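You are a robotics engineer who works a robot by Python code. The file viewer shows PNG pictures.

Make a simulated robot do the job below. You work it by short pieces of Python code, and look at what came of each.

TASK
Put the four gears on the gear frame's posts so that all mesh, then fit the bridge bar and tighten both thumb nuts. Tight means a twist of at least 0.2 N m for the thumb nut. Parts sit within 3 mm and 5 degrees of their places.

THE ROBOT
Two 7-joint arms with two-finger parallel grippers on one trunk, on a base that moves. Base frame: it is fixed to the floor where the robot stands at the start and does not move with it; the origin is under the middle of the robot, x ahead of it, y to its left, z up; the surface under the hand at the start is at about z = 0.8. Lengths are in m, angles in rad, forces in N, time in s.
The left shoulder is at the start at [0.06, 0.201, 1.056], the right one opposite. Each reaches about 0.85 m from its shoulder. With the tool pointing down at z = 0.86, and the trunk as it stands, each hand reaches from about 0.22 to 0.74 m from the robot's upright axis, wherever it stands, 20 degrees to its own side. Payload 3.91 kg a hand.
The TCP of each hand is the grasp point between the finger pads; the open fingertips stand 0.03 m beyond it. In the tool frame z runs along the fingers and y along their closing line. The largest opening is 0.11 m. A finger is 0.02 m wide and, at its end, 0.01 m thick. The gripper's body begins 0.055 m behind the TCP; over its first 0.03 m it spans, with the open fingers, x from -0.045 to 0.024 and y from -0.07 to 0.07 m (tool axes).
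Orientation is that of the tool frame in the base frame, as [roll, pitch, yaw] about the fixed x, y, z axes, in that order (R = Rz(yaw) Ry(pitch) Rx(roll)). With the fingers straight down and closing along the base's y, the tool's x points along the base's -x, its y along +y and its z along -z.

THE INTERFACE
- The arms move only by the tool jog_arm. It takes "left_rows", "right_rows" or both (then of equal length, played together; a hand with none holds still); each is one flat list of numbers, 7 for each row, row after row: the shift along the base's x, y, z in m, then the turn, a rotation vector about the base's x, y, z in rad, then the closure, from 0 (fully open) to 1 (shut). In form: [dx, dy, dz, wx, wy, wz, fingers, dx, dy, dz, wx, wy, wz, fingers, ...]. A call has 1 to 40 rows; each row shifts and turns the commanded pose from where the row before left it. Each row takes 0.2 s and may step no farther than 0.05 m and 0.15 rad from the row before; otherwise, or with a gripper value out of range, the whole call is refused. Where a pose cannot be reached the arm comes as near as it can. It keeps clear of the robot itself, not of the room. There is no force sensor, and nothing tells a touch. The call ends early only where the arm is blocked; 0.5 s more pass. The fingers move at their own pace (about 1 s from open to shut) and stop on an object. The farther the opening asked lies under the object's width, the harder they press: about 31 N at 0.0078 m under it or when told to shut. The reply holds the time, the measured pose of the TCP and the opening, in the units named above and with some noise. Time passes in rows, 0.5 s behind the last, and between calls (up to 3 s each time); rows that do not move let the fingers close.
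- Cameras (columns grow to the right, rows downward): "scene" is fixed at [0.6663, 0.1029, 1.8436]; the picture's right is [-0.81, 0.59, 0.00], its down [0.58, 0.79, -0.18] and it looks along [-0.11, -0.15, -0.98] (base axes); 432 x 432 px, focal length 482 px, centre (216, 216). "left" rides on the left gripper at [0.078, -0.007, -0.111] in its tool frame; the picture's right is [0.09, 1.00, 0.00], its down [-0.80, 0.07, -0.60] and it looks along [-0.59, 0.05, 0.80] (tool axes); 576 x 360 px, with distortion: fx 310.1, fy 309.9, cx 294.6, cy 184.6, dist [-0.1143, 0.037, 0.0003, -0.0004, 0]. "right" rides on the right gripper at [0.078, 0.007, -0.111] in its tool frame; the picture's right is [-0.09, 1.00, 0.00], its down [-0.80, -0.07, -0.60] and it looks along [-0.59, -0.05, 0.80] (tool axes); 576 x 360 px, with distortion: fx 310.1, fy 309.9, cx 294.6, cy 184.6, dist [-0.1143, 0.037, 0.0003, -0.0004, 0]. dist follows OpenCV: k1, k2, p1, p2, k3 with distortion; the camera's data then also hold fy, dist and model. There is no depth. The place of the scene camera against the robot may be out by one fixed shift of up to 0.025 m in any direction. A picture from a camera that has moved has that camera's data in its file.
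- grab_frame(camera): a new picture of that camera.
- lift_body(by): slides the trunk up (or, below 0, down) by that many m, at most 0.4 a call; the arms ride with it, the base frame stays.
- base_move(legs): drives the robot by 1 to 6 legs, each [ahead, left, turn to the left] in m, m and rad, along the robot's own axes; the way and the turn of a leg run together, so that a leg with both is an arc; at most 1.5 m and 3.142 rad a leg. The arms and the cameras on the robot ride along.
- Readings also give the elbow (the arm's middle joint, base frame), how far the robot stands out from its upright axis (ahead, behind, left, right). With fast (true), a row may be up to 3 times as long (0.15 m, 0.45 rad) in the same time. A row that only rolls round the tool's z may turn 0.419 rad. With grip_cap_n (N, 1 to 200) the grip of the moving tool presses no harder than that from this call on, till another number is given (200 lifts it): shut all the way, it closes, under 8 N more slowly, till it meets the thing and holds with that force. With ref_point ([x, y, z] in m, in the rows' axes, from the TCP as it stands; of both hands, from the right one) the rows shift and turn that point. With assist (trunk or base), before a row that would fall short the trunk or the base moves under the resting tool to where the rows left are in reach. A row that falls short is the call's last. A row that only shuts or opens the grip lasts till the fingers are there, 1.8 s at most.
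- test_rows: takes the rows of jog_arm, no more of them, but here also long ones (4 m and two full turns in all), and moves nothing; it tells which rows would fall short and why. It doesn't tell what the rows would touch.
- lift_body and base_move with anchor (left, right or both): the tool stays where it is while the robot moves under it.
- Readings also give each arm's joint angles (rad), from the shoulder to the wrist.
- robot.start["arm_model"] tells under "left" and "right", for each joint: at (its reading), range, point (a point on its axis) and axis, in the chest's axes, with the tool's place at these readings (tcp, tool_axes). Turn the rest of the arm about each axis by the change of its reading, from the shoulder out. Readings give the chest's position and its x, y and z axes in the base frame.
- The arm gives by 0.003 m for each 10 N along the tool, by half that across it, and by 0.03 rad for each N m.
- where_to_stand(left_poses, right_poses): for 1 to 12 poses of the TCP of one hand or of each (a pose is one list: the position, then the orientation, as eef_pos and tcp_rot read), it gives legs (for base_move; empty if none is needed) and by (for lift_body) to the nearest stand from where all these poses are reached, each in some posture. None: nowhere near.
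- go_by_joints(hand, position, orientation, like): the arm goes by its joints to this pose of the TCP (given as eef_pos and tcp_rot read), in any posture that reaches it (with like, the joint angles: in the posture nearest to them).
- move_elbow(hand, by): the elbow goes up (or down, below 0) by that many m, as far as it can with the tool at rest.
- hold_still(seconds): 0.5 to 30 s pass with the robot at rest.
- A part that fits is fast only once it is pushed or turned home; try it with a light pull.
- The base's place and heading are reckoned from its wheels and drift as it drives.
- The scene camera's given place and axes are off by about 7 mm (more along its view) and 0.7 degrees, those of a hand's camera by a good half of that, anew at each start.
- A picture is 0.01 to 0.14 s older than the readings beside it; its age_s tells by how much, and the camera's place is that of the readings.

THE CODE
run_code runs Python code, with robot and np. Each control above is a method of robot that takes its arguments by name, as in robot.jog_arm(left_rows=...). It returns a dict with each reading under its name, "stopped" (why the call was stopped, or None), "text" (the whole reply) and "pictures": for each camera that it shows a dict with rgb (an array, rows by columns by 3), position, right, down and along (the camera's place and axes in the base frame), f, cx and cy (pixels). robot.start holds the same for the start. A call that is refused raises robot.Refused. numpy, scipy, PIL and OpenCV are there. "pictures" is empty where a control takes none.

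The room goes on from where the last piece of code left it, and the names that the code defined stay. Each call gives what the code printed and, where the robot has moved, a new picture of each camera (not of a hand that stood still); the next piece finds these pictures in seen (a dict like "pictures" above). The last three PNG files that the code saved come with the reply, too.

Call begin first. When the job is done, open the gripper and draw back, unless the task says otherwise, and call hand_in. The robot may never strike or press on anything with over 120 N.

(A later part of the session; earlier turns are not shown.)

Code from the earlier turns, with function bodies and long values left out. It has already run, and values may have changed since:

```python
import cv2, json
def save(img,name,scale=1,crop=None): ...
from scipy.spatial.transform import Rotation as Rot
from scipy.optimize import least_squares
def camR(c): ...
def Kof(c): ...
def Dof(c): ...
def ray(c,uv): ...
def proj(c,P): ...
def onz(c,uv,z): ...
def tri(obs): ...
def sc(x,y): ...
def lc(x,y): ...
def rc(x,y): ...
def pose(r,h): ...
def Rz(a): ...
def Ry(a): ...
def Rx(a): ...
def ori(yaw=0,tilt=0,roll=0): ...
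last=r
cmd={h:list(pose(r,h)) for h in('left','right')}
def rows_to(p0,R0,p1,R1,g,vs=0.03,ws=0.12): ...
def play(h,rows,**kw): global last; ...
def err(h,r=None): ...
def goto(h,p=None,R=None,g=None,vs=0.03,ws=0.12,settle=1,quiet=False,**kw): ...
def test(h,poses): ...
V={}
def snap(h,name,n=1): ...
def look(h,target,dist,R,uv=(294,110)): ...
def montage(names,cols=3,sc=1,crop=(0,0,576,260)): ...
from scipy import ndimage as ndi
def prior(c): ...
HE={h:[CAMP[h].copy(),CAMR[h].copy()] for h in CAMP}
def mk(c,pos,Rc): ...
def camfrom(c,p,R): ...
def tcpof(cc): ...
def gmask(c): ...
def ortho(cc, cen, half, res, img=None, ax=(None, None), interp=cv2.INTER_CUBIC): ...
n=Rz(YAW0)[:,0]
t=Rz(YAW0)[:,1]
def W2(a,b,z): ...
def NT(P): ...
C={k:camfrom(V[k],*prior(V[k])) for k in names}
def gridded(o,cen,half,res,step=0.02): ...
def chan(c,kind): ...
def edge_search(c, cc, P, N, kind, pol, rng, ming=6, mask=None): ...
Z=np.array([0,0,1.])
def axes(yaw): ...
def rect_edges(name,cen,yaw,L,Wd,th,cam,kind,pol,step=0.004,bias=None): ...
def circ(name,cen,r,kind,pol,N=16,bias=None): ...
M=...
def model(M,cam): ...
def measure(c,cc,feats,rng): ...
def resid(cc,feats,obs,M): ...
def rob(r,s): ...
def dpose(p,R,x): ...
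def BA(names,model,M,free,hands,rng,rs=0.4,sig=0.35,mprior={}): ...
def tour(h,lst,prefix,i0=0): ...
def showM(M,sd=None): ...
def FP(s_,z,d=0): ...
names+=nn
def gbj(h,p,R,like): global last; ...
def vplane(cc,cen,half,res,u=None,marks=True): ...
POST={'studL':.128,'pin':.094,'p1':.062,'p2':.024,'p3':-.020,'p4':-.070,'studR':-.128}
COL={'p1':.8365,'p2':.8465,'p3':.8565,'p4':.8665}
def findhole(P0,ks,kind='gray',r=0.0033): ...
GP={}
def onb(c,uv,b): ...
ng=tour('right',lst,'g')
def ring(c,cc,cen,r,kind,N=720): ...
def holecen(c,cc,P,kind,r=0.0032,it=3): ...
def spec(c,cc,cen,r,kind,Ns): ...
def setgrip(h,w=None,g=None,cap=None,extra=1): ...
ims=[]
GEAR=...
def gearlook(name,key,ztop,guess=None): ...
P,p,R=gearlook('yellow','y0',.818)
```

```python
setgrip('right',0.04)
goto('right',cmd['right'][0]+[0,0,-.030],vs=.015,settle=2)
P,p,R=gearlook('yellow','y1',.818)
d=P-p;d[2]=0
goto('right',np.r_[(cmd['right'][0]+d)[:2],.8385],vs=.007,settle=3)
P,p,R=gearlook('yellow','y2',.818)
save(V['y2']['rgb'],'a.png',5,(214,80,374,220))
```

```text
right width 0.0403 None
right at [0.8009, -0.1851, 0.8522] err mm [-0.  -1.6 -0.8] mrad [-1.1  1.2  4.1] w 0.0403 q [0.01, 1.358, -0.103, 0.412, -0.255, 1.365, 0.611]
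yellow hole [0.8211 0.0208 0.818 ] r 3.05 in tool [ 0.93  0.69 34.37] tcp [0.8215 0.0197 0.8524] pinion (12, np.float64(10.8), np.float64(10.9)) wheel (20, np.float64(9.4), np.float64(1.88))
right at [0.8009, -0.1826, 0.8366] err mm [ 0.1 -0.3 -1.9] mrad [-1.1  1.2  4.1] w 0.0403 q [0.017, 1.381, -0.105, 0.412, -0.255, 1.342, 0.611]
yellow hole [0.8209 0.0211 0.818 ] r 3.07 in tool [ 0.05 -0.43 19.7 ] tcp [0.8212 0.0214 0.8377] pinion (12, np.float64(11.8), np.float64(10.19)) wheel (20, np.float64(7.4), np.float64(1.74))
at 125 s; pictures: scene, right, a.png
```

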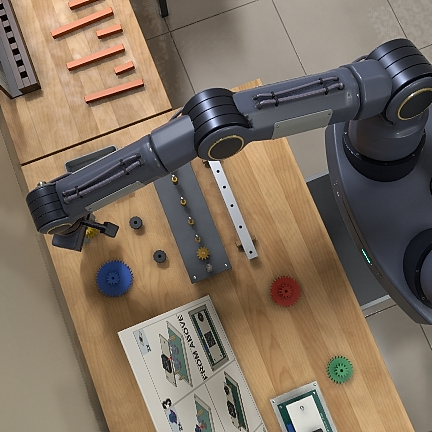

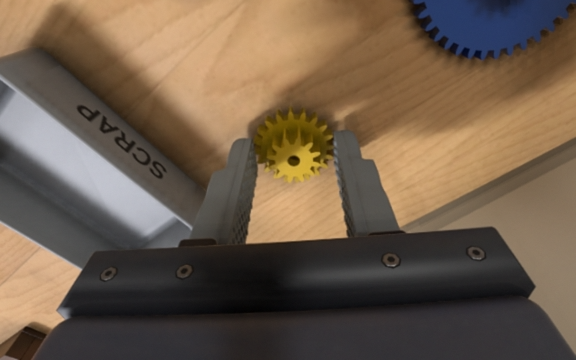

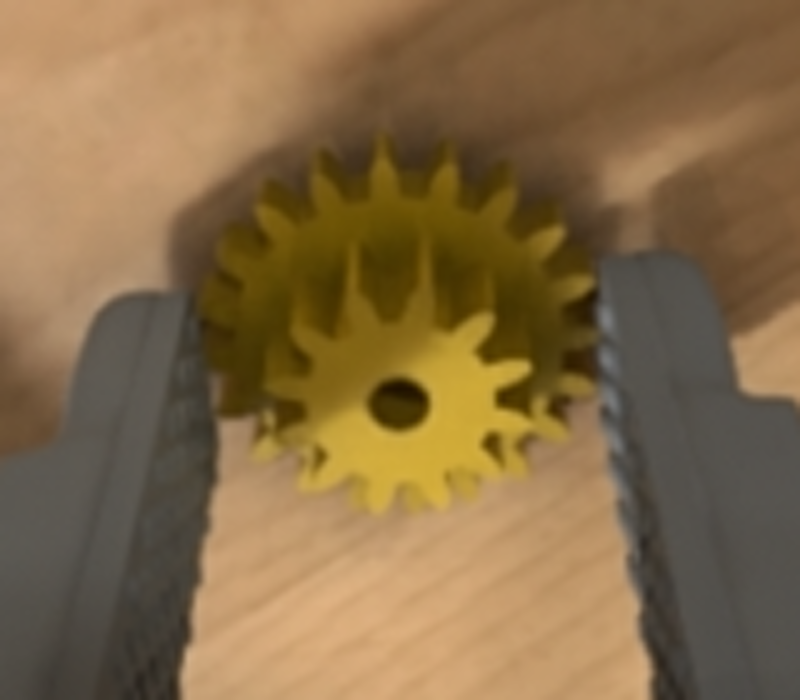

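```python
setgrip('right',g=1,cap=15,extra=3)
P,p,R=gearlook('yellow','y3',.818)
goto('right',cmd['right'][0]+[0,0,.03],vs=.01,settle=2)
def toolcam(c):
    # camera in a frame like the base's: hand upright at yaw 0, TCP at the origin
    R=ori();return camfrom(c,np.zeros(3),R)
def inhand(name,key,zt,guess=(0,0),h='right'):
    c=snap(h,key,4);cc=toolcam(c);G=GEAR[name]
    P,r=holecen(c,cc,[guess[0],guess[1],-zt],G['hk'])
    a=spec(c,cc,P,.0125,G['hk'],[12]);b=wheelphase(c,cc,P-[0,0,.012],G)
    print(name,'in hand (tool mm)',np.round(ori().T@P*1000,2),'r',round(r*1000,2),'pinion',a,'wheel',b,'w',c['w'])
    return ori().T@P,b[0]
def wheelphase(c,cc,cen,G,sector=None):
    N=G['N'];an,v,uv=ring(c,cc,cen,N/1000+.0005,G['kind'],1440)
    d=cc['position']-cen;a0=np.arctan2(d@t,d@n) if sector is None else sector[0];hw=np.radians(55) if sector is None else sector[1]
    da=(an-a0+np.pi)%(2*np.pi)-np.pi;w=np.where(abs(da)<hw,np.cos(da/hw*np.pi/2)**2,0)
    v=v-ndi.uniform_filter1d(v,int(round(1440/N)),mode='wrap');F=(v*w*np.exp(1j*N*an)).sum()/w.sum()
    return round(np.degrees(np.angle(F))/N,2),round(abs(F),1)
Ph,ph=inhand('yellow','y4',.0198)
print('on table',wheelphase(V['y2'],toolcam(V['y2']),ori()@[0.00005,-.00043,.0317],GEAR['yellow']))
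save(np.hstack([cv2.resize(V[k]['rgb'][80:220,214:374],None,fx=5,fy=5,interpolation=cv2.INTER_CUBIC) for k in('y3','y4')]),'a.png')
```

```text
right width 0.0259 None
yellow hole [0.8204 0.0215 0.818 ] r 3.09 in tool [ 0.32 -0.1  19.77] tcp [0.8208 0.0215 0.8378] pinion (12, np.float64(8.3), np.float64(10.13)) wheel (20, np.float64(4.2), np.float64(2.31))
right at [0.8009, -0.1826, 0.8683] err mm [ 0.1 -0.3 -0.2] mrad [-0.2  4.7  3.1] w 0.0259 q [0.0, 1.34, -0.106, 0.401, -0.253, 1.4, 0.611]
yellow in hand (tool mm) [ 0.31 -0.1  19.8 ] r 3.08 pinion (12, np.float64(6.6), np.float64(13.99)) wheel (np.float64(-0.56), np.float64(7.2)) w 0.0259
on table (np.float64(-0.58), np.float64(12.7))
at 128 s; pictures: scene, right, a.png
```

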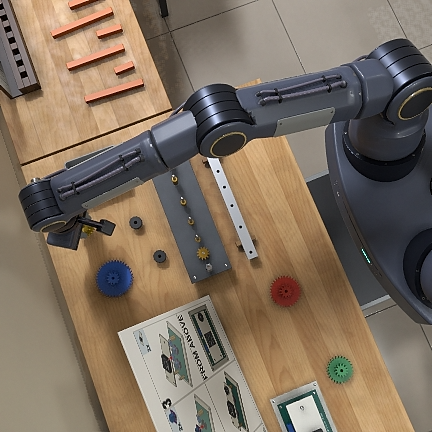

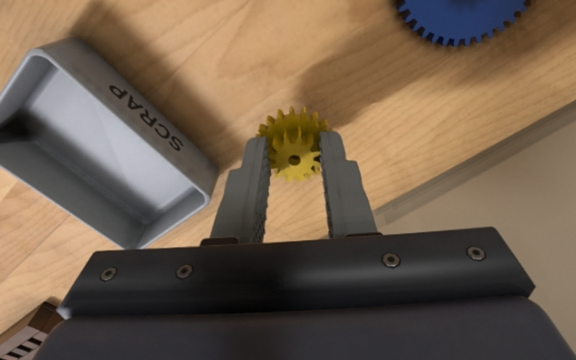

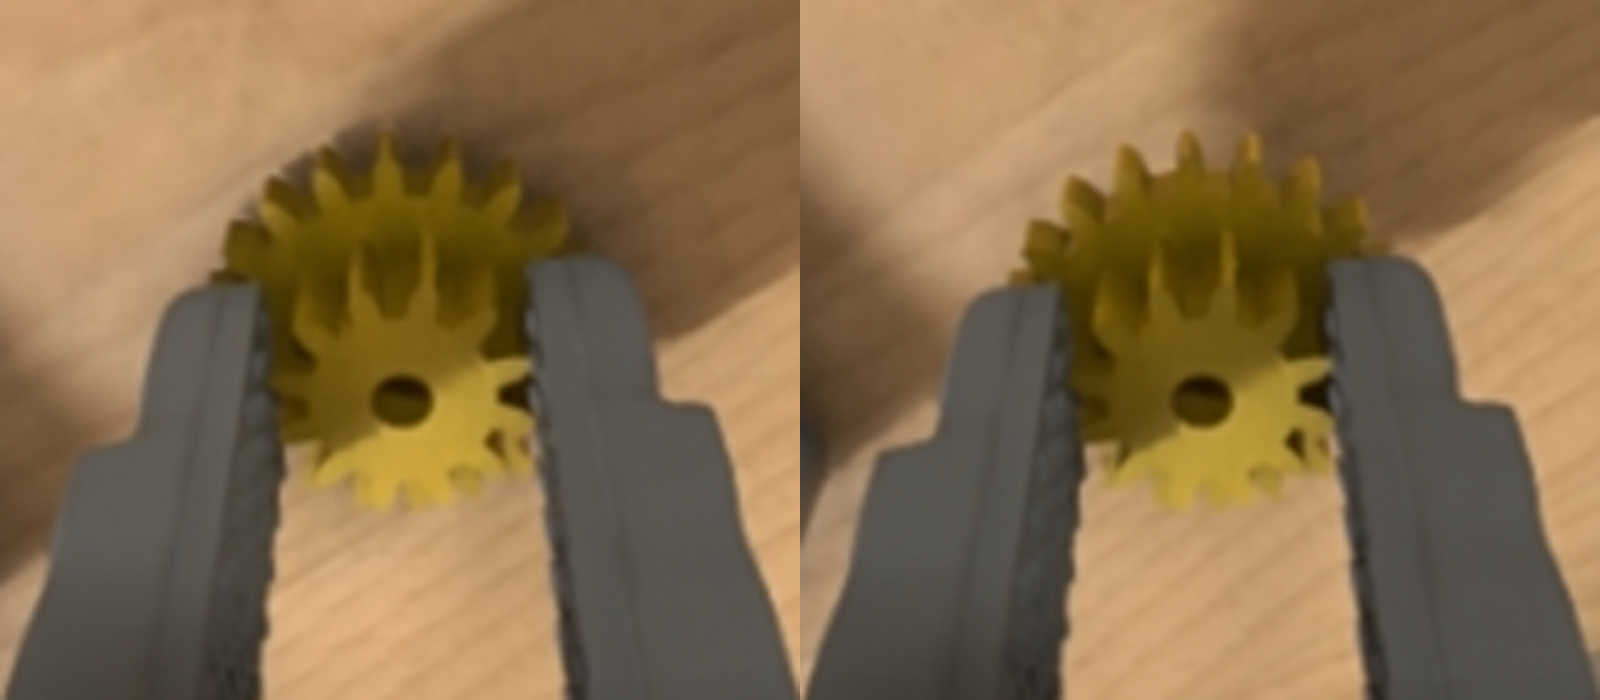

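```python
def cyl(name,base,r,z0,z1,cam,kind,pol,N=8,bias=None):
    d=cam-base;d[2]=0;D=np.linalg.norm(d);d/=D;e=np.cross(Z,d);out=[]
    if D<2*r: D=2*r
    ca=r/D;sa=np.sqrt(1-ca*ca)
    for sg in(-1,1):
        o=d*ca+e*sa*sg;P=np.r_[base[:2],0]+o*r+np.linspace(z0,z1,N)[:,None]*Z
        out.append((name+str(sg),P,np.tile(Z,(N,1)),np.tile(o,(N,1)),kind,pol,bias))
    return out
for pn in('p1','p2','p3','p4'):
    X=[]
    for k in names:
        cc=C[k];P=FP(POST[pn],COL[pn]);d=cc['position']-P
        if np.hypot(d[0],d[1])>0.3*d[2] or d[2]>0.36: continue
        f=circ('c',P,.006,'rb',-1,36)[0];ok,uv,nv,g=edge_search(V[k],cc,f[1],(f[2],f[3]),'rb',-1,2,ming=10)
        if ok.sum()<24: continue
        Y=onz(cc,uv[ok],P[2])[:,:2];sol=least_squares(lambda x:(np.linalg.norm(Y-x[:2],axis=1)-x[2])*1000,[P[0],P[1],.006],loss='cauchy',f_scale=.15).x
        X.append(np.r_[NT(np.r_[sol[:2],P[2]]-P)[:2],sol[2]]*1000)
    print(pn,len(X),np.median(X,0).round(2),np.std(X,0).round(2))
def locate(key,feats=None,held=None,rngs=(4,2.5,2,2),quiet=False):
    c=V[key];p0,R0=prior(c);x=np.zeros(6);m=gmask(c)
    if held is not None:
        cc=mk(c,*HE[c['h']]);cv2.fillConvexPoly(m,cv2.convexHull(proj(cc,held).astype(np.int32)),0)
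    c['_m']=m;feats=feats or (lambda cam:model(M,cam))
    for rng in rngs:
        cc=camfrom(c,*dpose(p0,R0,x));fe=feats(cc['position']);ob=measure(c,cc,fe,rng);sc_=1. if rng>3 else .35
        fun=lambda x:np.r_[rob(resid(camfrom(c,*dpose(p0,R0,x)),fe,ob,M),sc_)/.3,x/np.array([.5]*3+[.9]*3)]
        sol=least_squares(fun,x,diff_step=None,x_scale=1.);x=sol.x
    C[key]=cc=camfrom(c,*dpose(p0,R0,x));rr=resid(cc,fe,ob,M)
    if not quiet: print(key,'n',len(rr),'med',np.median(abs(rr)).round(2),'dx',x.round(2),'sd',np.sqrt(np.diag(np.linalg.inv(sol.jac.T@sol.jac))).round(2),list(ob))
    return tcpof(cc)
def disc(r,z0,z1):
    an=np.arange(24)*np.pi/12
    return np.array([[r*np.cos(a),r*np.sin(a),z] for a in an for z in(z0,z1)])
psi=np.radians(-81.3);R=ori(psi)
goto('right',W2(.79,.02,.97),vs=.02)
goto('right',FP(POST['p1'],.97),R)
goto('right',FP(POST['p1'],.8935+.0378+.02),R,vs=.01,settle=3)
snap('right','y5',4);p,Rt=locate('y5',held=disc(.025,.018,.04))
print('gear bottom - post',NT(p+Rt@(Ph+[0,0,.018])-FP(POST['p1'],.8935))*1000,'rot err',Rot.from_matrix(Rt@R.T).as_rotvec()*1000)
def overlay(key,scale=3,crop=(94,0,494,240),extra=[]):
    cc=C[key];o=cv2.resize(V[key]['rgb'],None,fx=scale,fy=scale,interpolation=cv2.INTER_CUBIC)
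    pts=[f[1] for f in model(M,cc['position'])]+[circ('',FP(POST[q],COL[q]),.006,0,0,12)[0][1] for q in COL]+[FP(POST[q],.8935)[None] for q in COL]+[FP(POST['pin'],.847)[None]]+extra
    P=np.vstack(pts);q=(P-cc['position'])@camR(cc);P=P[np.hypot(q[:,0],q[:,1])<1.4*q[:,2]]
    for uv in proj(cc,P): cv2.circle(o,tuple(np.round((uv+.5)*scale-.5).astype(int)),1,(255,0,255),-1)
    return o[crop[1]*scale:crop[3]*scale,crop[0]*scale:crop[2]*scale]
save(overlay('y5',4),'a.png')
```

```text
p1 6 [0.45 0.15 6.  ] [0.15 0.29 0.03]
p2 7 [ 0.32 -0.23  6.09] [0.07 0.06 0.08]
p3 7 [ 0.1  -0.36  5.91] [0.05 0.1  0.07]
p4 4 [ 0.06 -0.17  5.77] [0.06 0.04 0.03]
right at [0.7702, -0.1751, 0.9699] err mm [-0.2  1.  -0.1] mrad [-0.2  4.7  3.1] w 0.0259 q [-0.072, 1.072, -0.115, 0.639, -0.253, 1.447, 0.639]
right at [0.6245, -0.0186, 0.9696] err mm [ 0.3 -0.4 -0.4] mrad [-3.1 -1.3  4.4] w 0.0259 q [-0.501, 0.648, -0.293, 1.611, -0.197, 1.002, 1.789]
right at [0.6231, -0.0191, 0.951] err mm [-1.1 -0.9 -0.3] mrad [-3.1 -1.3  6.4] w 0.0259 q [-0.489, 0.675, -0.293, 1.634, -0.195, 0.949, 1.785]
y5 n 140 med 0.09 dx [-0.23  0.01 -0.73 -0.11 -0.8   0.68] sd [0.13 0.15 0.12 0.79 0.82 0.52] ['plate0', 'plate1', 'bar0', 'bar1', 'h2', 'h3', 'h4']
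gear bottom - post [-1.0179 -0.7312 19.2537] rot err [-2.4095 -2.0097  4.7098]
at 133 s; pictures: scene, right, a.png
```

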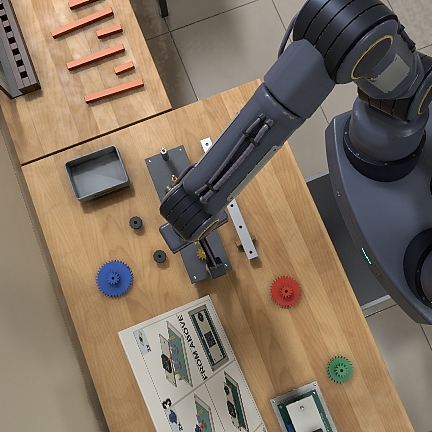

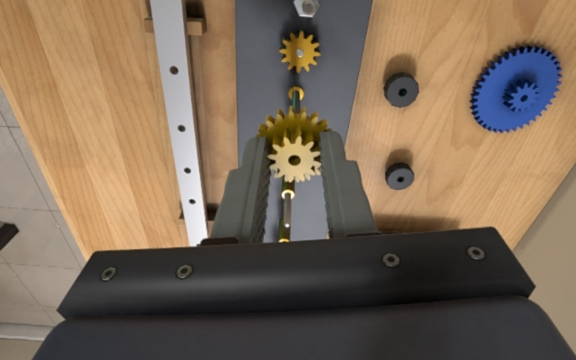

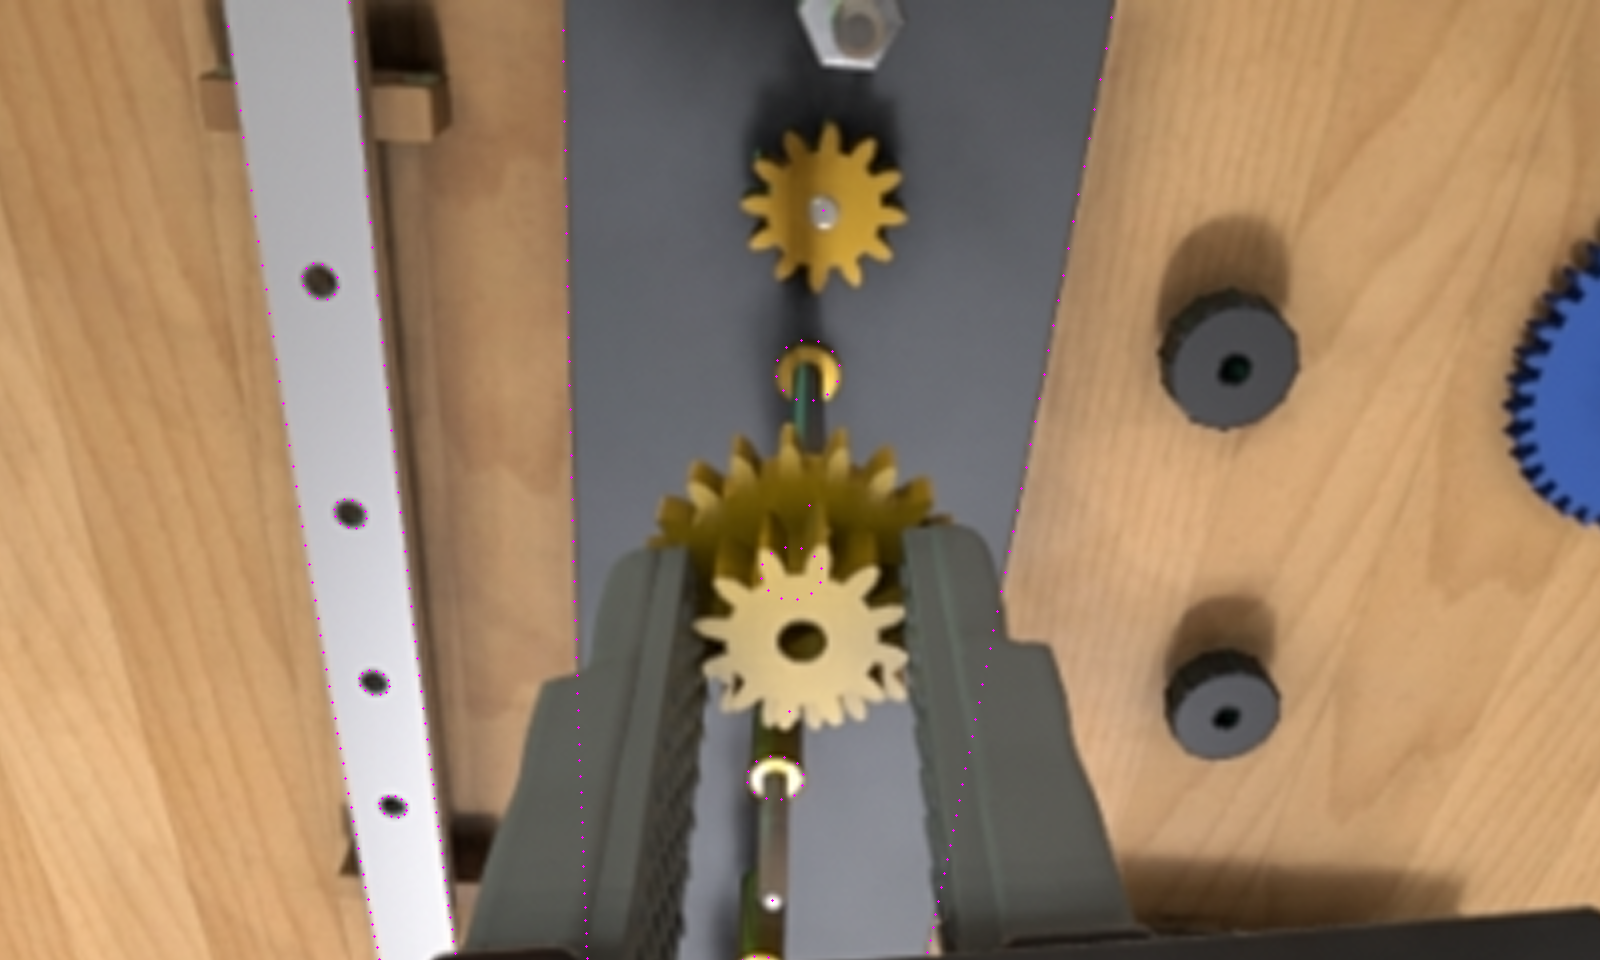

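```python
CNT=[0]
def where(pt,held,target,Rgoal,feats=None,quiet=True):
    CNT[0]+=1;k='k%d'%CNT[0];snap('right',k,3);p,Rt=locate(k,feats=feats,held=held,quiet=quiet)
    e=p+Rt@pt-target;w=Rot.from_matrix(Rt@Rgoal.T).as_rotvec()
    print(k,'err ntz mm',(NT(e)*1000).round(2),'rot',(NT(w)*1000).round(1),'tcp z - cmd %.2f'%((p[2]-cmd['right'][0][2])*1000),'w',V[k]['w'])
    return e,w,k
def shift(d,w=(0,0,0),pt=None,vs=.004,ws=.05,settle=3,h='right',**kw):
    p0,R0=cmd[h];R1=Rot.from_rotvec(w).as_matrix()@R0;p1=p0+np.array(d)
    if pt is not None: p1=p1+R0@pt-R1@pt
    return goto(h,p1,R1,vs=vs,ws=ws,settle=settle,quiet=True,**kw)
def servo(pt,held,target,Rgoal,tol=.00025,rtol=.004,nmax=6,feats=None):
    for i in range(nmax):
        e,w,k=where(pt,held,target,Rgoal,feats)
        if np.hypot(*e[:2])<tol and abs(e[2])<.001 and np.abs(w).max()<rtol: break
        if i<nmax-1: shift(-e*(1 if i<2 else .7),-w if np.abs(w).max()>rtol*.7 else (0,0,0),pt)
    return e,w,k
pt=Ph+[0,0,.018];held=disc(.025,.018,.04);Rg=ori(psi)
T=FP(POST['p1'],.8935,0.0002)
e,w,k=servo(pt,held,T+[0,0,.003],Rg)
Ph2,ph2=inhand('yellow','y6',.0198)
```

```text
k1 err ntz mm [-1.22 -0.72 16.25] rot [-1.8 -2.5  4.7] tcp z - cmd -0.75 w 0.0259
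k2 err ntz mm [ 1.44  0.21 -0.87] rot [-1.8 -1.5 -3.2] tcp z - cmd -1.61 w 0.0259
k3 err ntz mm [-0.42 -0.25 -0.06] rot [-1.5 -0.1 -3.3] tcp z - cmd -1.67 w 0.0259
k4 err ntz mm [-0.11  0.13  0.36] rot [2.5 3.1 2.5] tcp z - cmd -1.29 w 0.0259
yellow in hand (tool mm) [ 0.29 -0.06 19.8 ] r 3.05 pinion (12, np.float64(27.1), np.float64(13.95)) wheel (np.float64(-0.16), np.float64(20.1)) w 0.0259
at 136 s; pictures: scene, right
```

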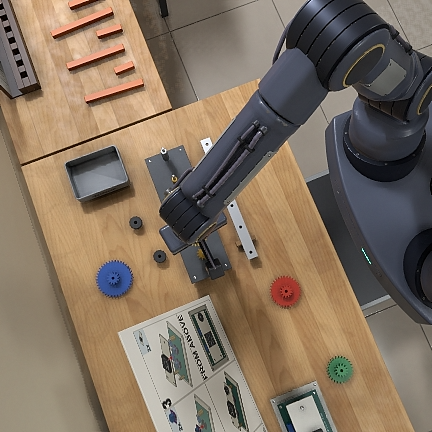

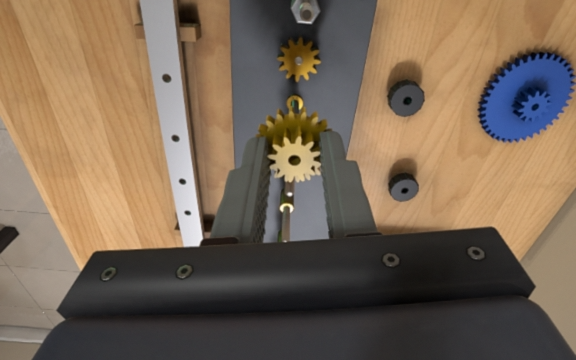

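```python
def descend(pt,held,T,Rg,dzs,gain=.5,feats=None,lim=.0015):
    e,w,k=where(pt,held,T,Rg,feats);off0=tcpof(C[k])[0][2]-cmd['right'][0][2]
    for dz in dzs:
        d=np.r_[-gain*e[:2],-dz] if np.hypot(*e[:2])>.0003 else np.array([0,0,-dz])
        r=shift(d,vs=.002)
        e,w,k=where(pt,held,T,Rg,feats)
        if tcpof(C[k])[0][2]-cmd['right'][0][2]-off0>lim or r['stopped']: print('held up');break
    return e,w,k
e,w,k=descend(pt,held,T,Rg,[.002]*5)
Ph2,ph2=inhand('yellow','y6',.0198)
```

```text
k5 err ntz mm [-0.11  0.12  3.36] rot [2.5 3.1 2.6] tcp z - cmd -1.29 w 0.0259
k6 err ntz mm [-0.62  0.31  0.76] rot [2.5 3.3 2.9] tcp z - cmd -1.89 w 0.0259
k7 err ntz mm [-0.38 -0.68 -0.7 ] rot [3.7 2.6 2.4] tcp z - cmd -1.35 w 0.0259
k8 err ntz mm [-0.6  -0.06 -3.02] rot [2.9 1.9 2.8] tcp z - cmd -1.67 w 0.0259
k9 err ntz mm [-0.66  0.02 -4.83] rot [2.9 1.5 2.5] tcp z - cmd -1.48 w 0.0259
k10 err ntz mm [-0.19  0.18 -5.84] rot [1.9 4.6 2.4] tcp z - cmd -0.50 w 0.0259
yellow in hand (tool mm) [ 0.3  -0.09 19.8 ] r 3.05 pinion (12, np.float64(27.6), np.float64(13.92)) wheel (np.float64(0.47), np.float64(18.3)) w 0.0259
at 141 s; pictures: scene, right
```

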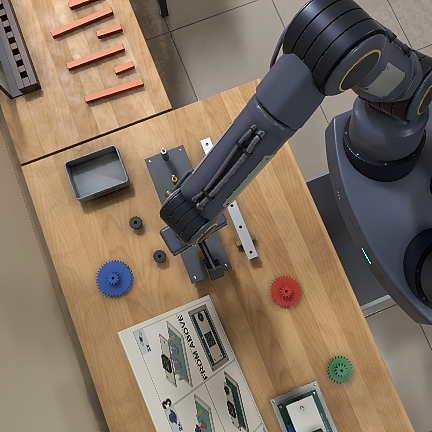

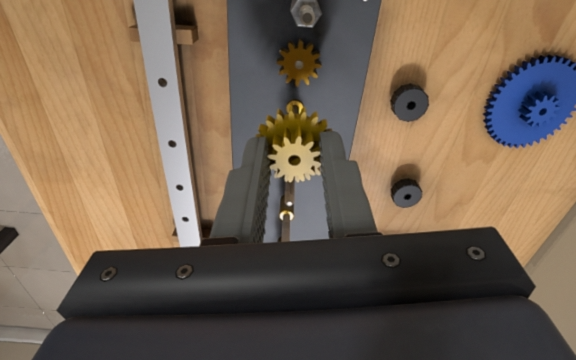

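```python
e,w,k=descend(pt,held,T,Rg,[.003,.005,.006,.008,.008,.008],lim=.002)
Ph2,ph2=inhand('yellow','y6',.0198)
p,Rt=tcpof(C[k]);cen=p+Rt@(Ph+[0,0,.012])
print('wheel',wheelphase(V[k],C[k],cen,GEAR['yellow']),'pinion',spec(V[k],C[k],FP(.094,.8465),.0125,'rb',[12]))
save(overlay(k,6,(204,40,384,200)),'a.png')
```

```text
k11 err ntz mm [-0.19  0.18 -5.85] rot [1.8 4.6 2.3] tcp z - cmd -0.51 w 0.0259
k12 err ntz mm [ -0.48   0.35 -10.04] rot [2.5 2.8 3. ] tcp z - cmd -1.70 w 0.0259
k13 err ntz mm [ -0.06   0.21 -14.81] rot [0.8 6.7 2.8] tcp z - cmd -1.46 w 0.0259
k14 err ntz mm [ -0.05   0.31 -20.02] rot [-0.   6.9  3.7] tcp z - cmd -0.67 w 0.0259
k15 err ntz mm [ -0.06   0.12 -28.71] rot [3.4 5.2 3. ] tcp z - cmd -1.37 w 0.0259
k16 err ntz mm [ -0.18   0.26 -36.66] rot [0.9 3.4 2.8] tcp z - cmd -1.32 w 0.0259
k17 err ntz mm [ -0.11   0.18 -44.02] rot [1.1 5.  2.6] tcp z - cmd -0.67 w 0.0259
yellow in hand (tool mm) [ 0.31 -0.14 19.8 ] r 3.25 pinion (12, np.float64(26.4), np.float64(14.58)) wheel (np.float64(-0.36), np.float64(17.8)) w 0.0259
wheel (np.float64(8.66), np.float64(17.5)) pinion (12, np.float64(15.2), np.float64(-0.76))
at 150 s; pictures: scene, right, a.png
```

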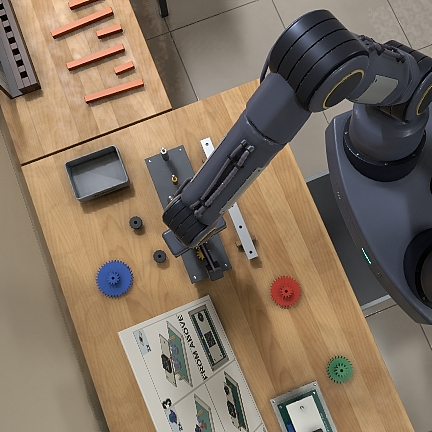

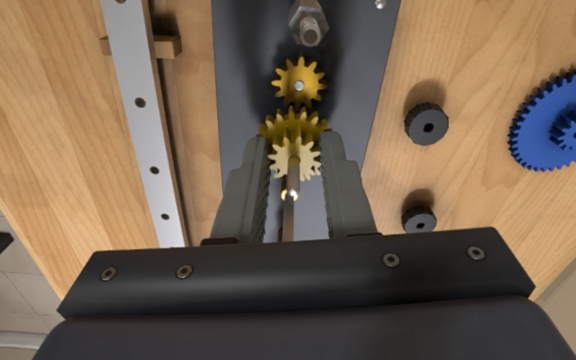

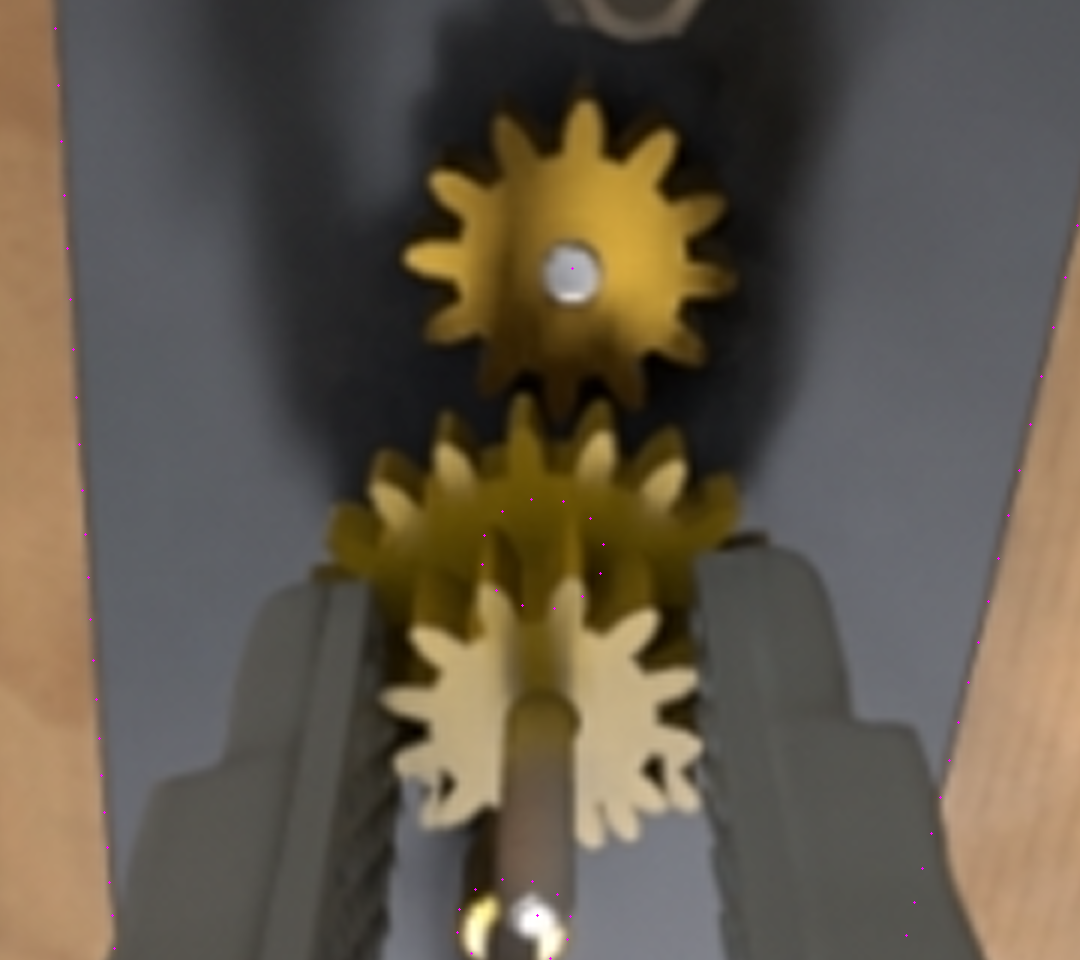

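```python
shift([0,0,0],[0,0,np.radians(-.35)],pt)
e,w,k=descend(pt,held,T,Rg,[.002,.002,.003,.003,.002,.001,.001],lim=.0016)
save(overlay(k,6,(204,40,384,200)),'a.png')
```

```text
k18 err ntz mm [ -0.09   0.09 -44.59] rot [3.  4.6 2.4] tcp z - cmd -1.24 w 0.0259
k19 err ntz mm [ -0.08   0.02 -47.01] rot [3.5 2.9 2.3] tcp z - cmd -1.66 w 0.0259
k20 err ntz mm [ -0.07   0.12 -48.67] rot [1.  5.8 2.4] tcp z - cmd -1.33 w 0.0259
k21 err ntz mm [ -0.24   0.2  -51.18] rot [2.7 2.1 2.3] tcp z - cmd -0.84 w 0.0259
k22 err ntz mm [ -0.09   0.01 -54.29] rot [3.7 4.4 2.3] tcp z - cmd -0.94 w 0.0259
k23 err ntz mm [ -0.06   0.05 -54.31] rot [1.4 5.6 2.2] tcp z - cmd 1.04 w 0.0259
held up
at 156 s; pictures: scene, right, a.png
```

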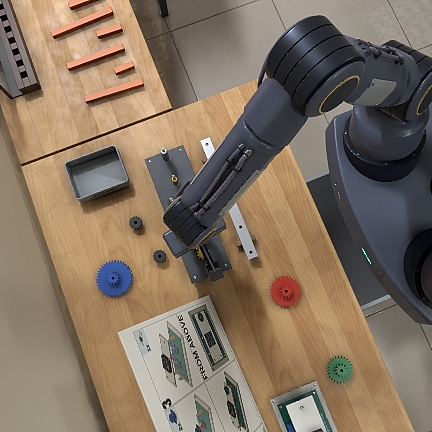

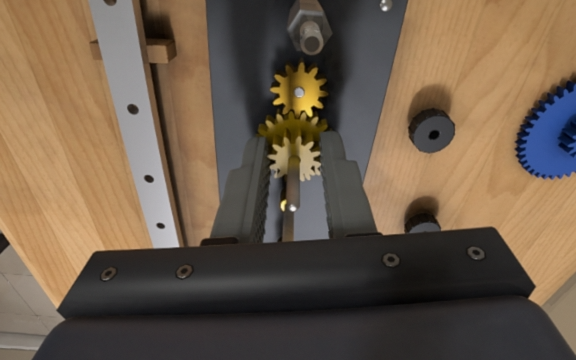

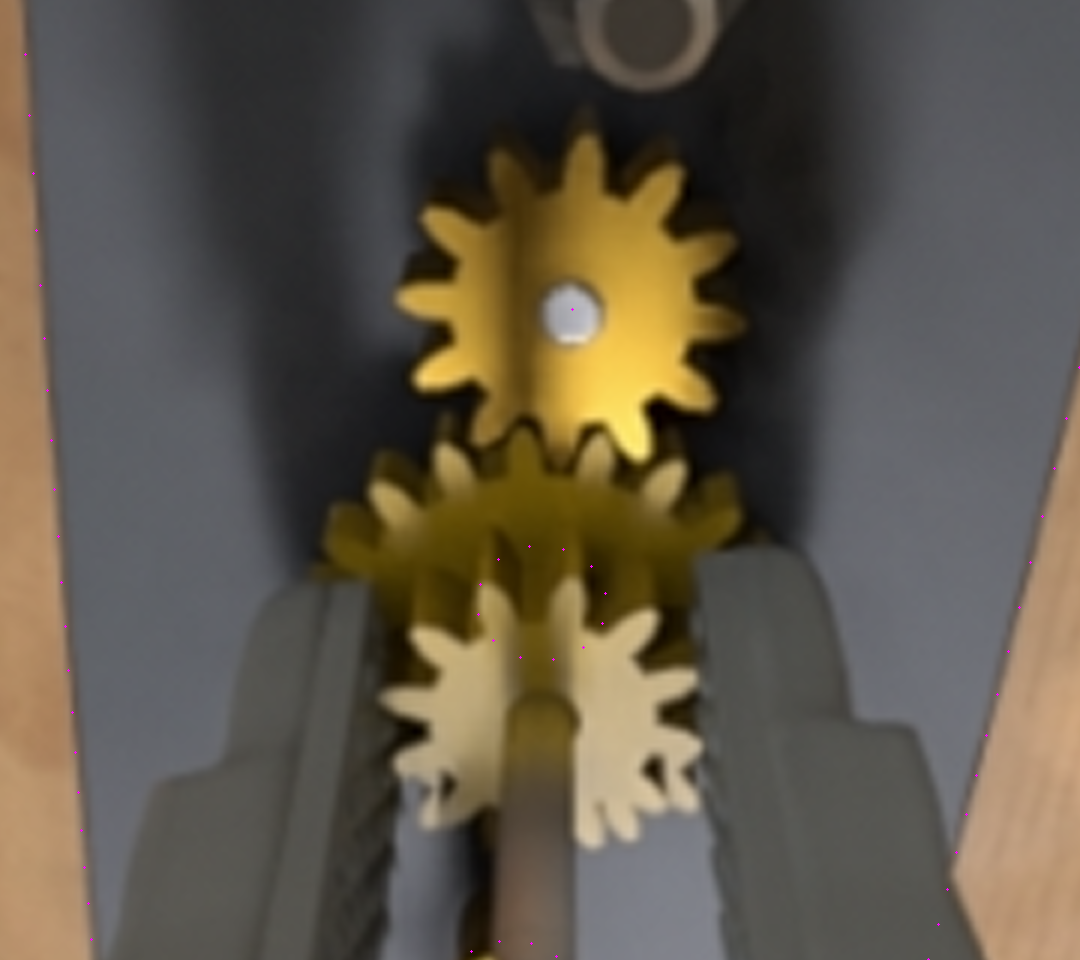

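```python
shift([0,0,.0015])
setgrip('right',0.042)
snap('right','y7',4);locate('y7',held=disc(.025,.018,.04))
goto('right',cmd['right'][0]+[0,0,.10],vs=.02)
setgrip('right',0.11)
R=ori(0,-0.4,0);p=look('right',FP(.07,0.86),.245,R,(294,85));print(NT(p+R@[0,0,.03]))
goto('right',p+[0,0,.02],R);goto('right',p,R,settle=3)
snap('right','y8',4);locate('y8')
def sideview(k,s_,z=0.862,half=(0.075,0.04),res=0.000125):
    o=vplane(C[k],FP(s_,z),half,res)
    for q in POST.values():
        x=int(round(half[0]/res-(q-s_)/res))
        if 0<x<o.shape[1]: o[::6,x]=(0,255,255)
    return o
save(np.vstack([sideview('y8',.07),sideview('s0',.07)]),'a.png')
```

```text
right width 0.0417 None
y7 n 110 med 0.11 dx [-0.13  0.71 -0.72 -0.46 -0.83 -0.26] sd [0.08 0.1  0.08 0.77 0.76 0.55] ['plate0', 'plate1', 'bar0', 'bar1', 'h3', 'h4', 'h5']
right at [0.6269, -0.0197, 0.9764] err mm [ 0.9 -1.1 -1.1] mrad [-4.5  1.8 -1.3] w 0.0417 q [-0.513, 0.646, -0.311, 1.592, -0.176, 1.026, 1.78]
right width 0.1097 None
[0.574  0.1453 0.9441]
right at [0.5797, 0.0033, 0.9904] err mm [-1.1  1.6 -1.3] mrad [-0.5  0.1  5.2] w 0.1097 q [-0.564, 0.375, -0.148, 2.049, -0.763, 0.618, 0.967]
right at [0.5787, 0.0024, 0.971] err mm [-2.1  0.7 -0.7] mrad [-0.   2.1  3.2] w 0.1097 q [-0.569, 0.417, -0.176, 2.075, -0.812, 0.553, 1.023]
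y8 n 112 med 0.12 dx [-0.32  0.18 -0.36 -0.06 -0.25  0.66] sd [0.15 0.15 0.13 0.66 0.69 0.55] ['plate0', 'plate1', 'plate2', 'plate3']
at 165 s; pictures: scene, right, a.png
```

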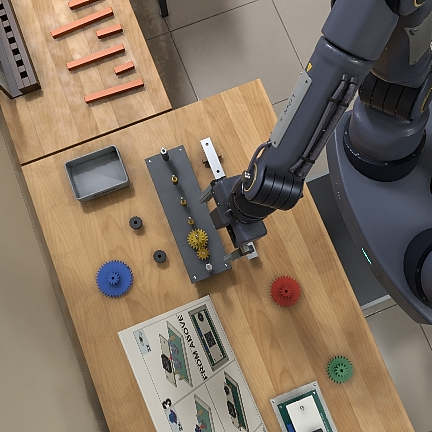

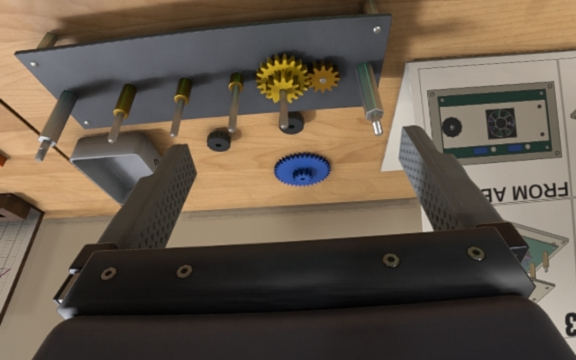

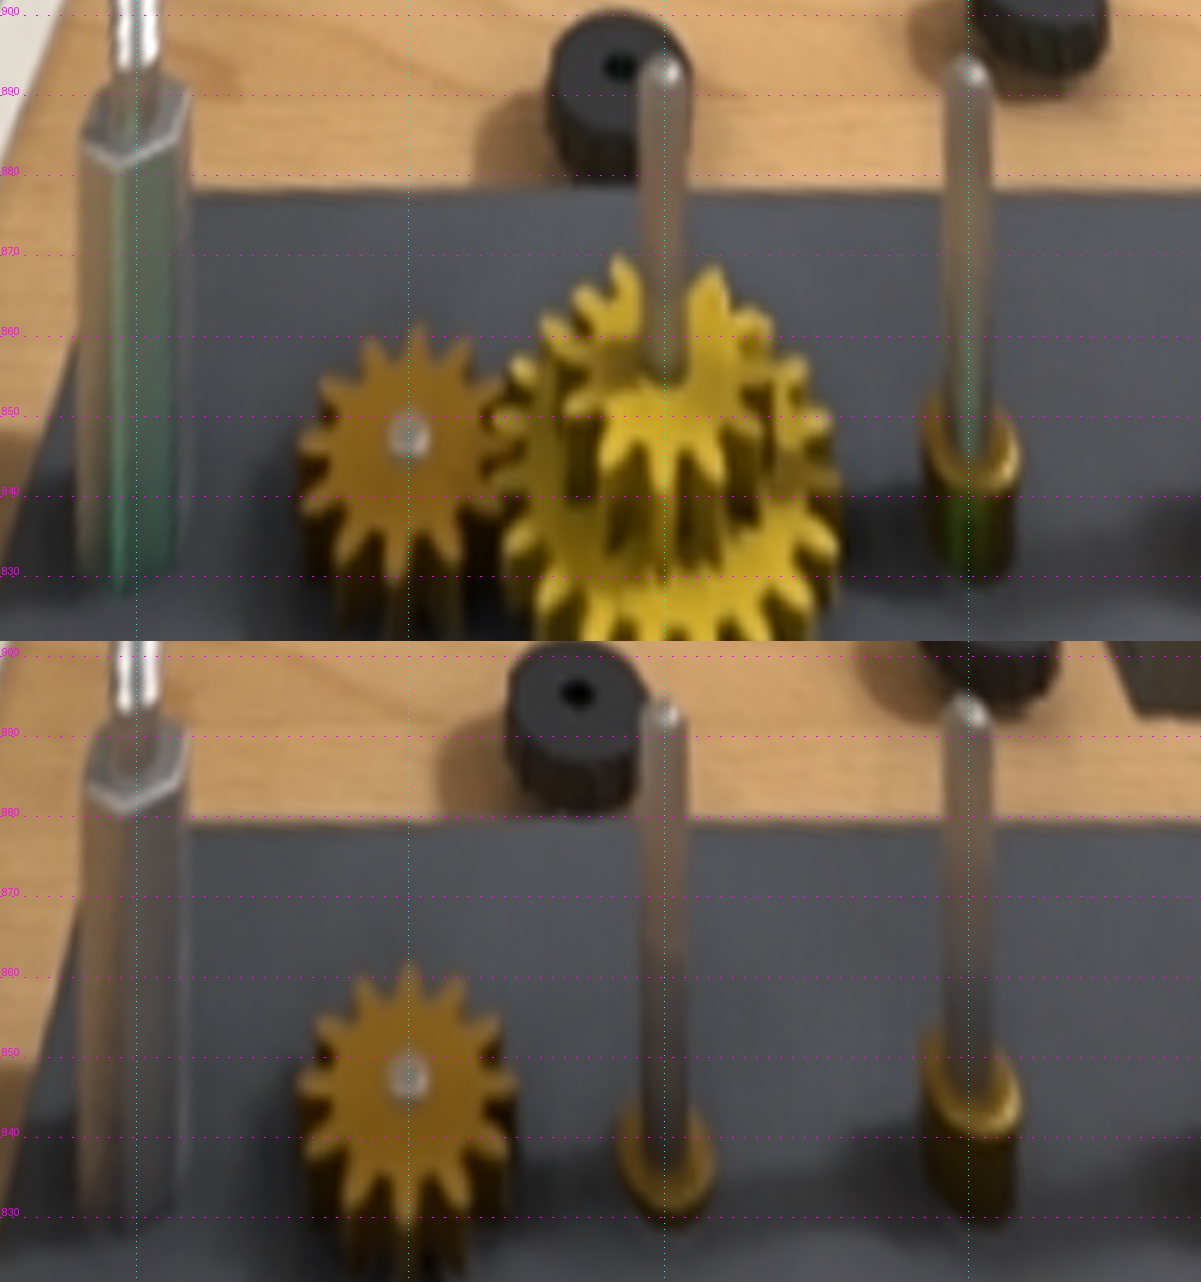

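```python
def topheight(k,pn,kind,z0,r=.0125,N=12):
    zs=z0+np.arange(-.004,.0041,.00025);A=[]
    for z in zs:
        an,v,_=ring(V[k],C[k],FP(POST[pn],z),r,kind);v=v-ndi.uniform_filter1d(v,720//N,mode='wrap');v=v/(ndi.uniform_filter1d(abs(v),720//N,mode='wrap')+2)
        F=(v*np.exp(1j*N*an)).mean();A.append(F)
    i=np.argmax(np.abs(A));return round(zs[i],4),round(abs(A[i]),2),round(np.degrees(np.angle(A[i]))/N,2)
print(topheight('y8','p1','r',.856),topheight('y7','p1','r',.856),topheight('y8','pin','r',.8465),topheight('y7','pin','r',.8465))
print(topheight('y8','p1','r',.844,.0205,20))
goto('right',W2(.48,.14,1.03),ori())
print(test('left',[(W2(.40,.72,1.17),ori(0.5))]))
goto('left',W2(.40,.70,1.17),ori(0.5))
for nm in('green','red'):
    for yaw in(0,0.5,1.0,-0.5):
        print(nm,yaw,test('right',[(GP[nm]+[0,0,.18],ori(yaw)),(GP[nm]+[0,0,.02],ori(yaw))]))
```

```text
(np.float64(0.857), np.float64(0.68), np.float64(-7.57)) (np.float64(0.8568), np.float64(0.58), np.float64(-6.92)) (np.float64(0.8475), np.float64(0.61), np.float64(0.51)) (np.float64(0.8465), np.float64(0.56), np.float64(-0.89))
(np.float64(0.846), np.float64(0.65), np.float64(8.53))
right at [0.5001, 0.0173, 1.0289] err mm [ 0.4  0.4 -1.1] mrad [ 2.  -2.6  2.4] w 0.1097 q [-0.482, 0.26, 0.0, 1.976, -0.347, 1.094, 0.67]
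every row is in reach
left at [0.5589, 0.5799, 1.1698] err mm [-1.8  0.6 -0.2] mrad [-5.2 -2.3 -5.4] w 0.1101 q [0.009, -0.188, -0.429, 1.559, -0.389, 1.593, 0.016]
green 0 every row is in reach
green 0.5 every row is in reach
green 1.0 every row is in reach
green -0.5 every row is in reach
red 0 every row is in reach
red 0.5 every row is in reach
red 1.0 every row is in reach
red -0.5 every row is in reach
at 167 s; pictures: scene, right, left
```

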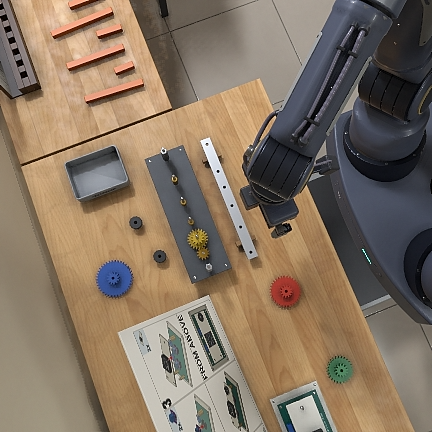

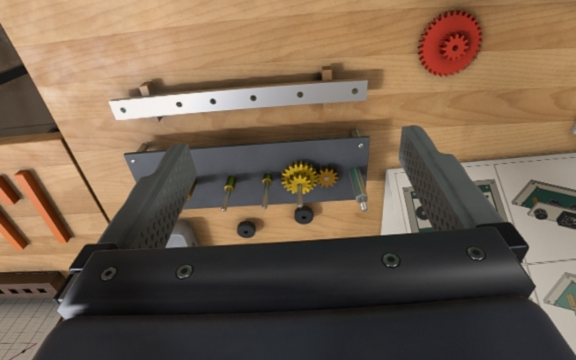

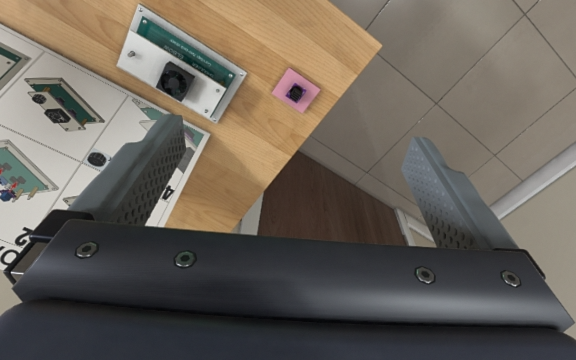

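```python
def hp(o): 
    g=np.log(o.astype(np.float32).sum(2)+10);return ndi.gaussian_filter(g,1.5)-ndi.gaussian_filter(g,8)
for (k1,k2,cen) in [('v5','v2',W2(.55,.1,0)),('s0','g6',W2(.745,.1,0)),('s3','g7',W2(.76,.06,0)),('s1','v13',W2(.755,.09,0)),('v5','v8',W2(.755,.08,0)),('y8','v13',W2(.76,.07,0))]:
    zs=np.arange(.795,.805,.00025);cs=[]
    for z in zs:
        a=hp(ortho(C[k1],cen+[0,0,z],(.03,.014),.0005));b=hp(ortho(C[k2],cen+[0,0,z],(.03,.014),.0005));cs.append(np.corrcoef(a.ravel(),b.ravel())[0,1])
    print(k1,k2,zs[np.argmax(cs)].round(4),np.max(cs).round(2))
def sideof(k,P,half=(.045,.025),res=.000125):
    d=C[k]['position']-P;d[2]=0;d/=np.linalg.norm(d);return vplane(C[k],P,half,res,u=np.cross(Z,d))
def front(k,P,r):
    d=C[k]['position']-P;d[2]=0;d/=np.linalg.norm(d);return P+d*r
save(np.vstack([np.hstack([sideof('s1',front('s1',np.r_[GP['blue'][:2],.808],.039)),sideof('s2',front('s2',np.r_[GP['yellow'][:2],.808],.021))]),np.hstack([sideof('y8',front('y8',FP(.062,.848),.021)),sideof('s2',front('s2',np.r_[GP['nutR'][:2],.808],.013))])]),'a.png')
setgrip('right',0.06)
R=ori(0.5)
goto('right',GP['red']+[0,0,.17],R)
goto('right',GP['green']+[0,0,.15],R,settle=3);print(NT(last['right_elbow']))
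```

```text
v5 v2 0.8002 0.69
s0 g6 0.7982 0.86
s3 g7 0.795 0.11
s1 v13 0.7992 0.16
v5 v8 0.8012 0.11
y8 v13 0.7995 0.13
right width 0.0597 None
right at [0.5378, 0.1792, 0.9855] err mm [-1.5  0.5 -2.6] mrad [ 2.  -1.5  2.6] w 0.0597 q [-0.668, 0.663, 0.162, 1.749, -0.396, 1.031, 0.564]
right at [0.5495, 0.3629, 0.9665] err mm [ 0.4  2.1 -1.5] mrad [ 2.  -1.5  0.6] w 0.0597 q [-0.951, 1.066, 0.185, 1.248, -0.356, 1.171, 0.763]
[0.3546 0.2112 1.2916]
at 174 s; pictures: scene, right, a.png
```

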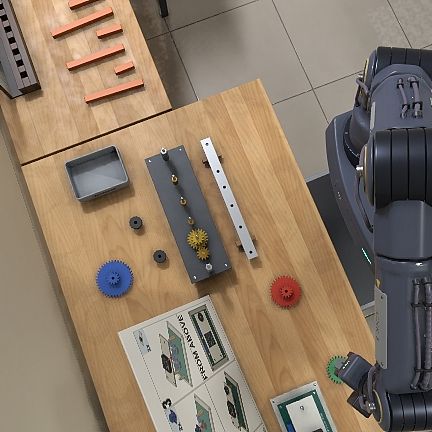

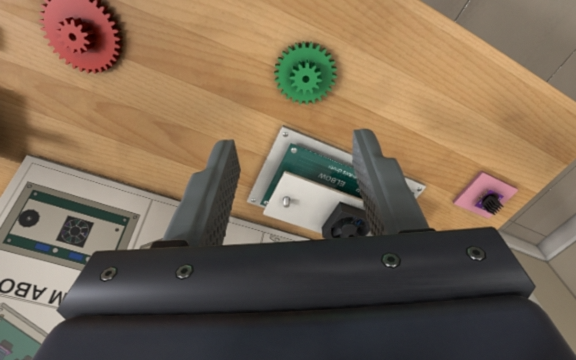

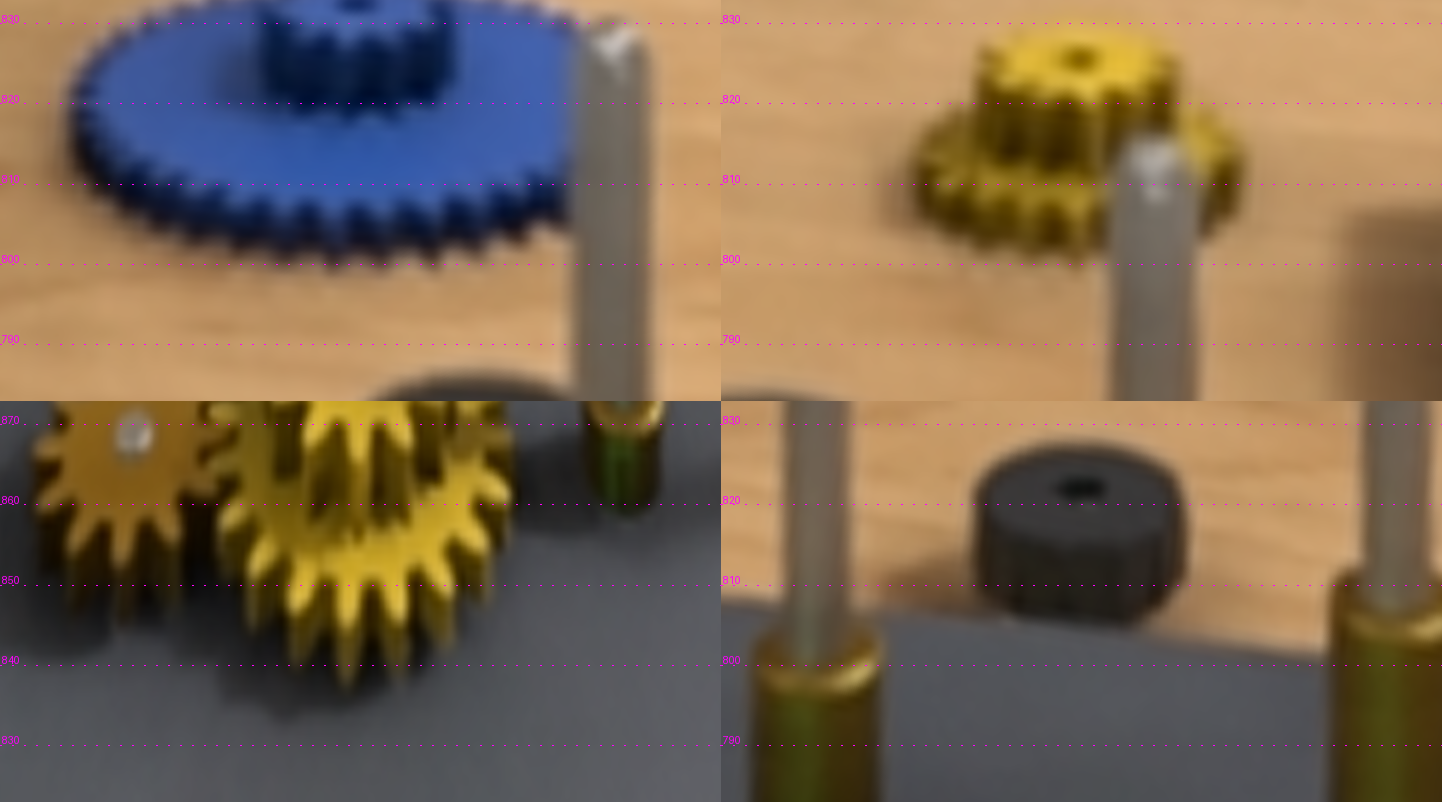

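```python
COL={'p1':.8377,'p2':.8477,'p3':.8577,'p4':.8677}
c=snap('right','gr0',3);cc=camfrom(c,*prior(c));GP['green']=onz(cc,np.array([305.,79.5]),.818)
P,p,R=gearlook('green','gr0',.818);GP['green']=P
print(spec(V['gr0'],C['gr0'],P-[0,0,.012],.0265,'gr',list(range(14,50))))
def pickyaw(ph,near):
    y=(ph+15-near+15)%30-15+near;return y
ph=spec(V['gr0'],C['gr0'],P,.0125,'g',[12])[2];yaw=pickyaw(ph,25);print(yaw)
setgrip('right',0.042)
goto('right',P+[0,0,.06],ori(np.radians(yaw)),vs=.02,settle=3)
P,p,R=gearlook('green','gr1',.818)
```

```text
green hole [0.4389 0.4959 0.818 ] r 2.92 in tool [ -0.44   9.27 148.97] tcp [0.4428 0.4872 0.967 ] pinion (12, np.float64(16.7), np.float64(-11.04)) wheel (26, np.float64(13.5), np.float64(0.13))
(26, np.float64(13.5), np.float64(0.13))
33.96
right width 0.0419 None
right at [0.5468, 0.3742, 0.8765] err mm [-1.1  2.3 -1.5] mrad [ 2.8 -3.2  0.9] w 0.0419 q [-0.946, 1.22, 0.166, 1.283, -0.405, 0.988, 0.717]
green hole [0.4381 0.4959 0.818 ] r 3.01 in tool [ 0.46 -1.73 59.29] tcp [0.4374 0.4974 0.8773] pinion (12, np.float64(10.6), np.float64(-11.31)) wheel (26, np.float64(16.6), np.float64(0.09))
at 177 s; pictures: scene, right
```

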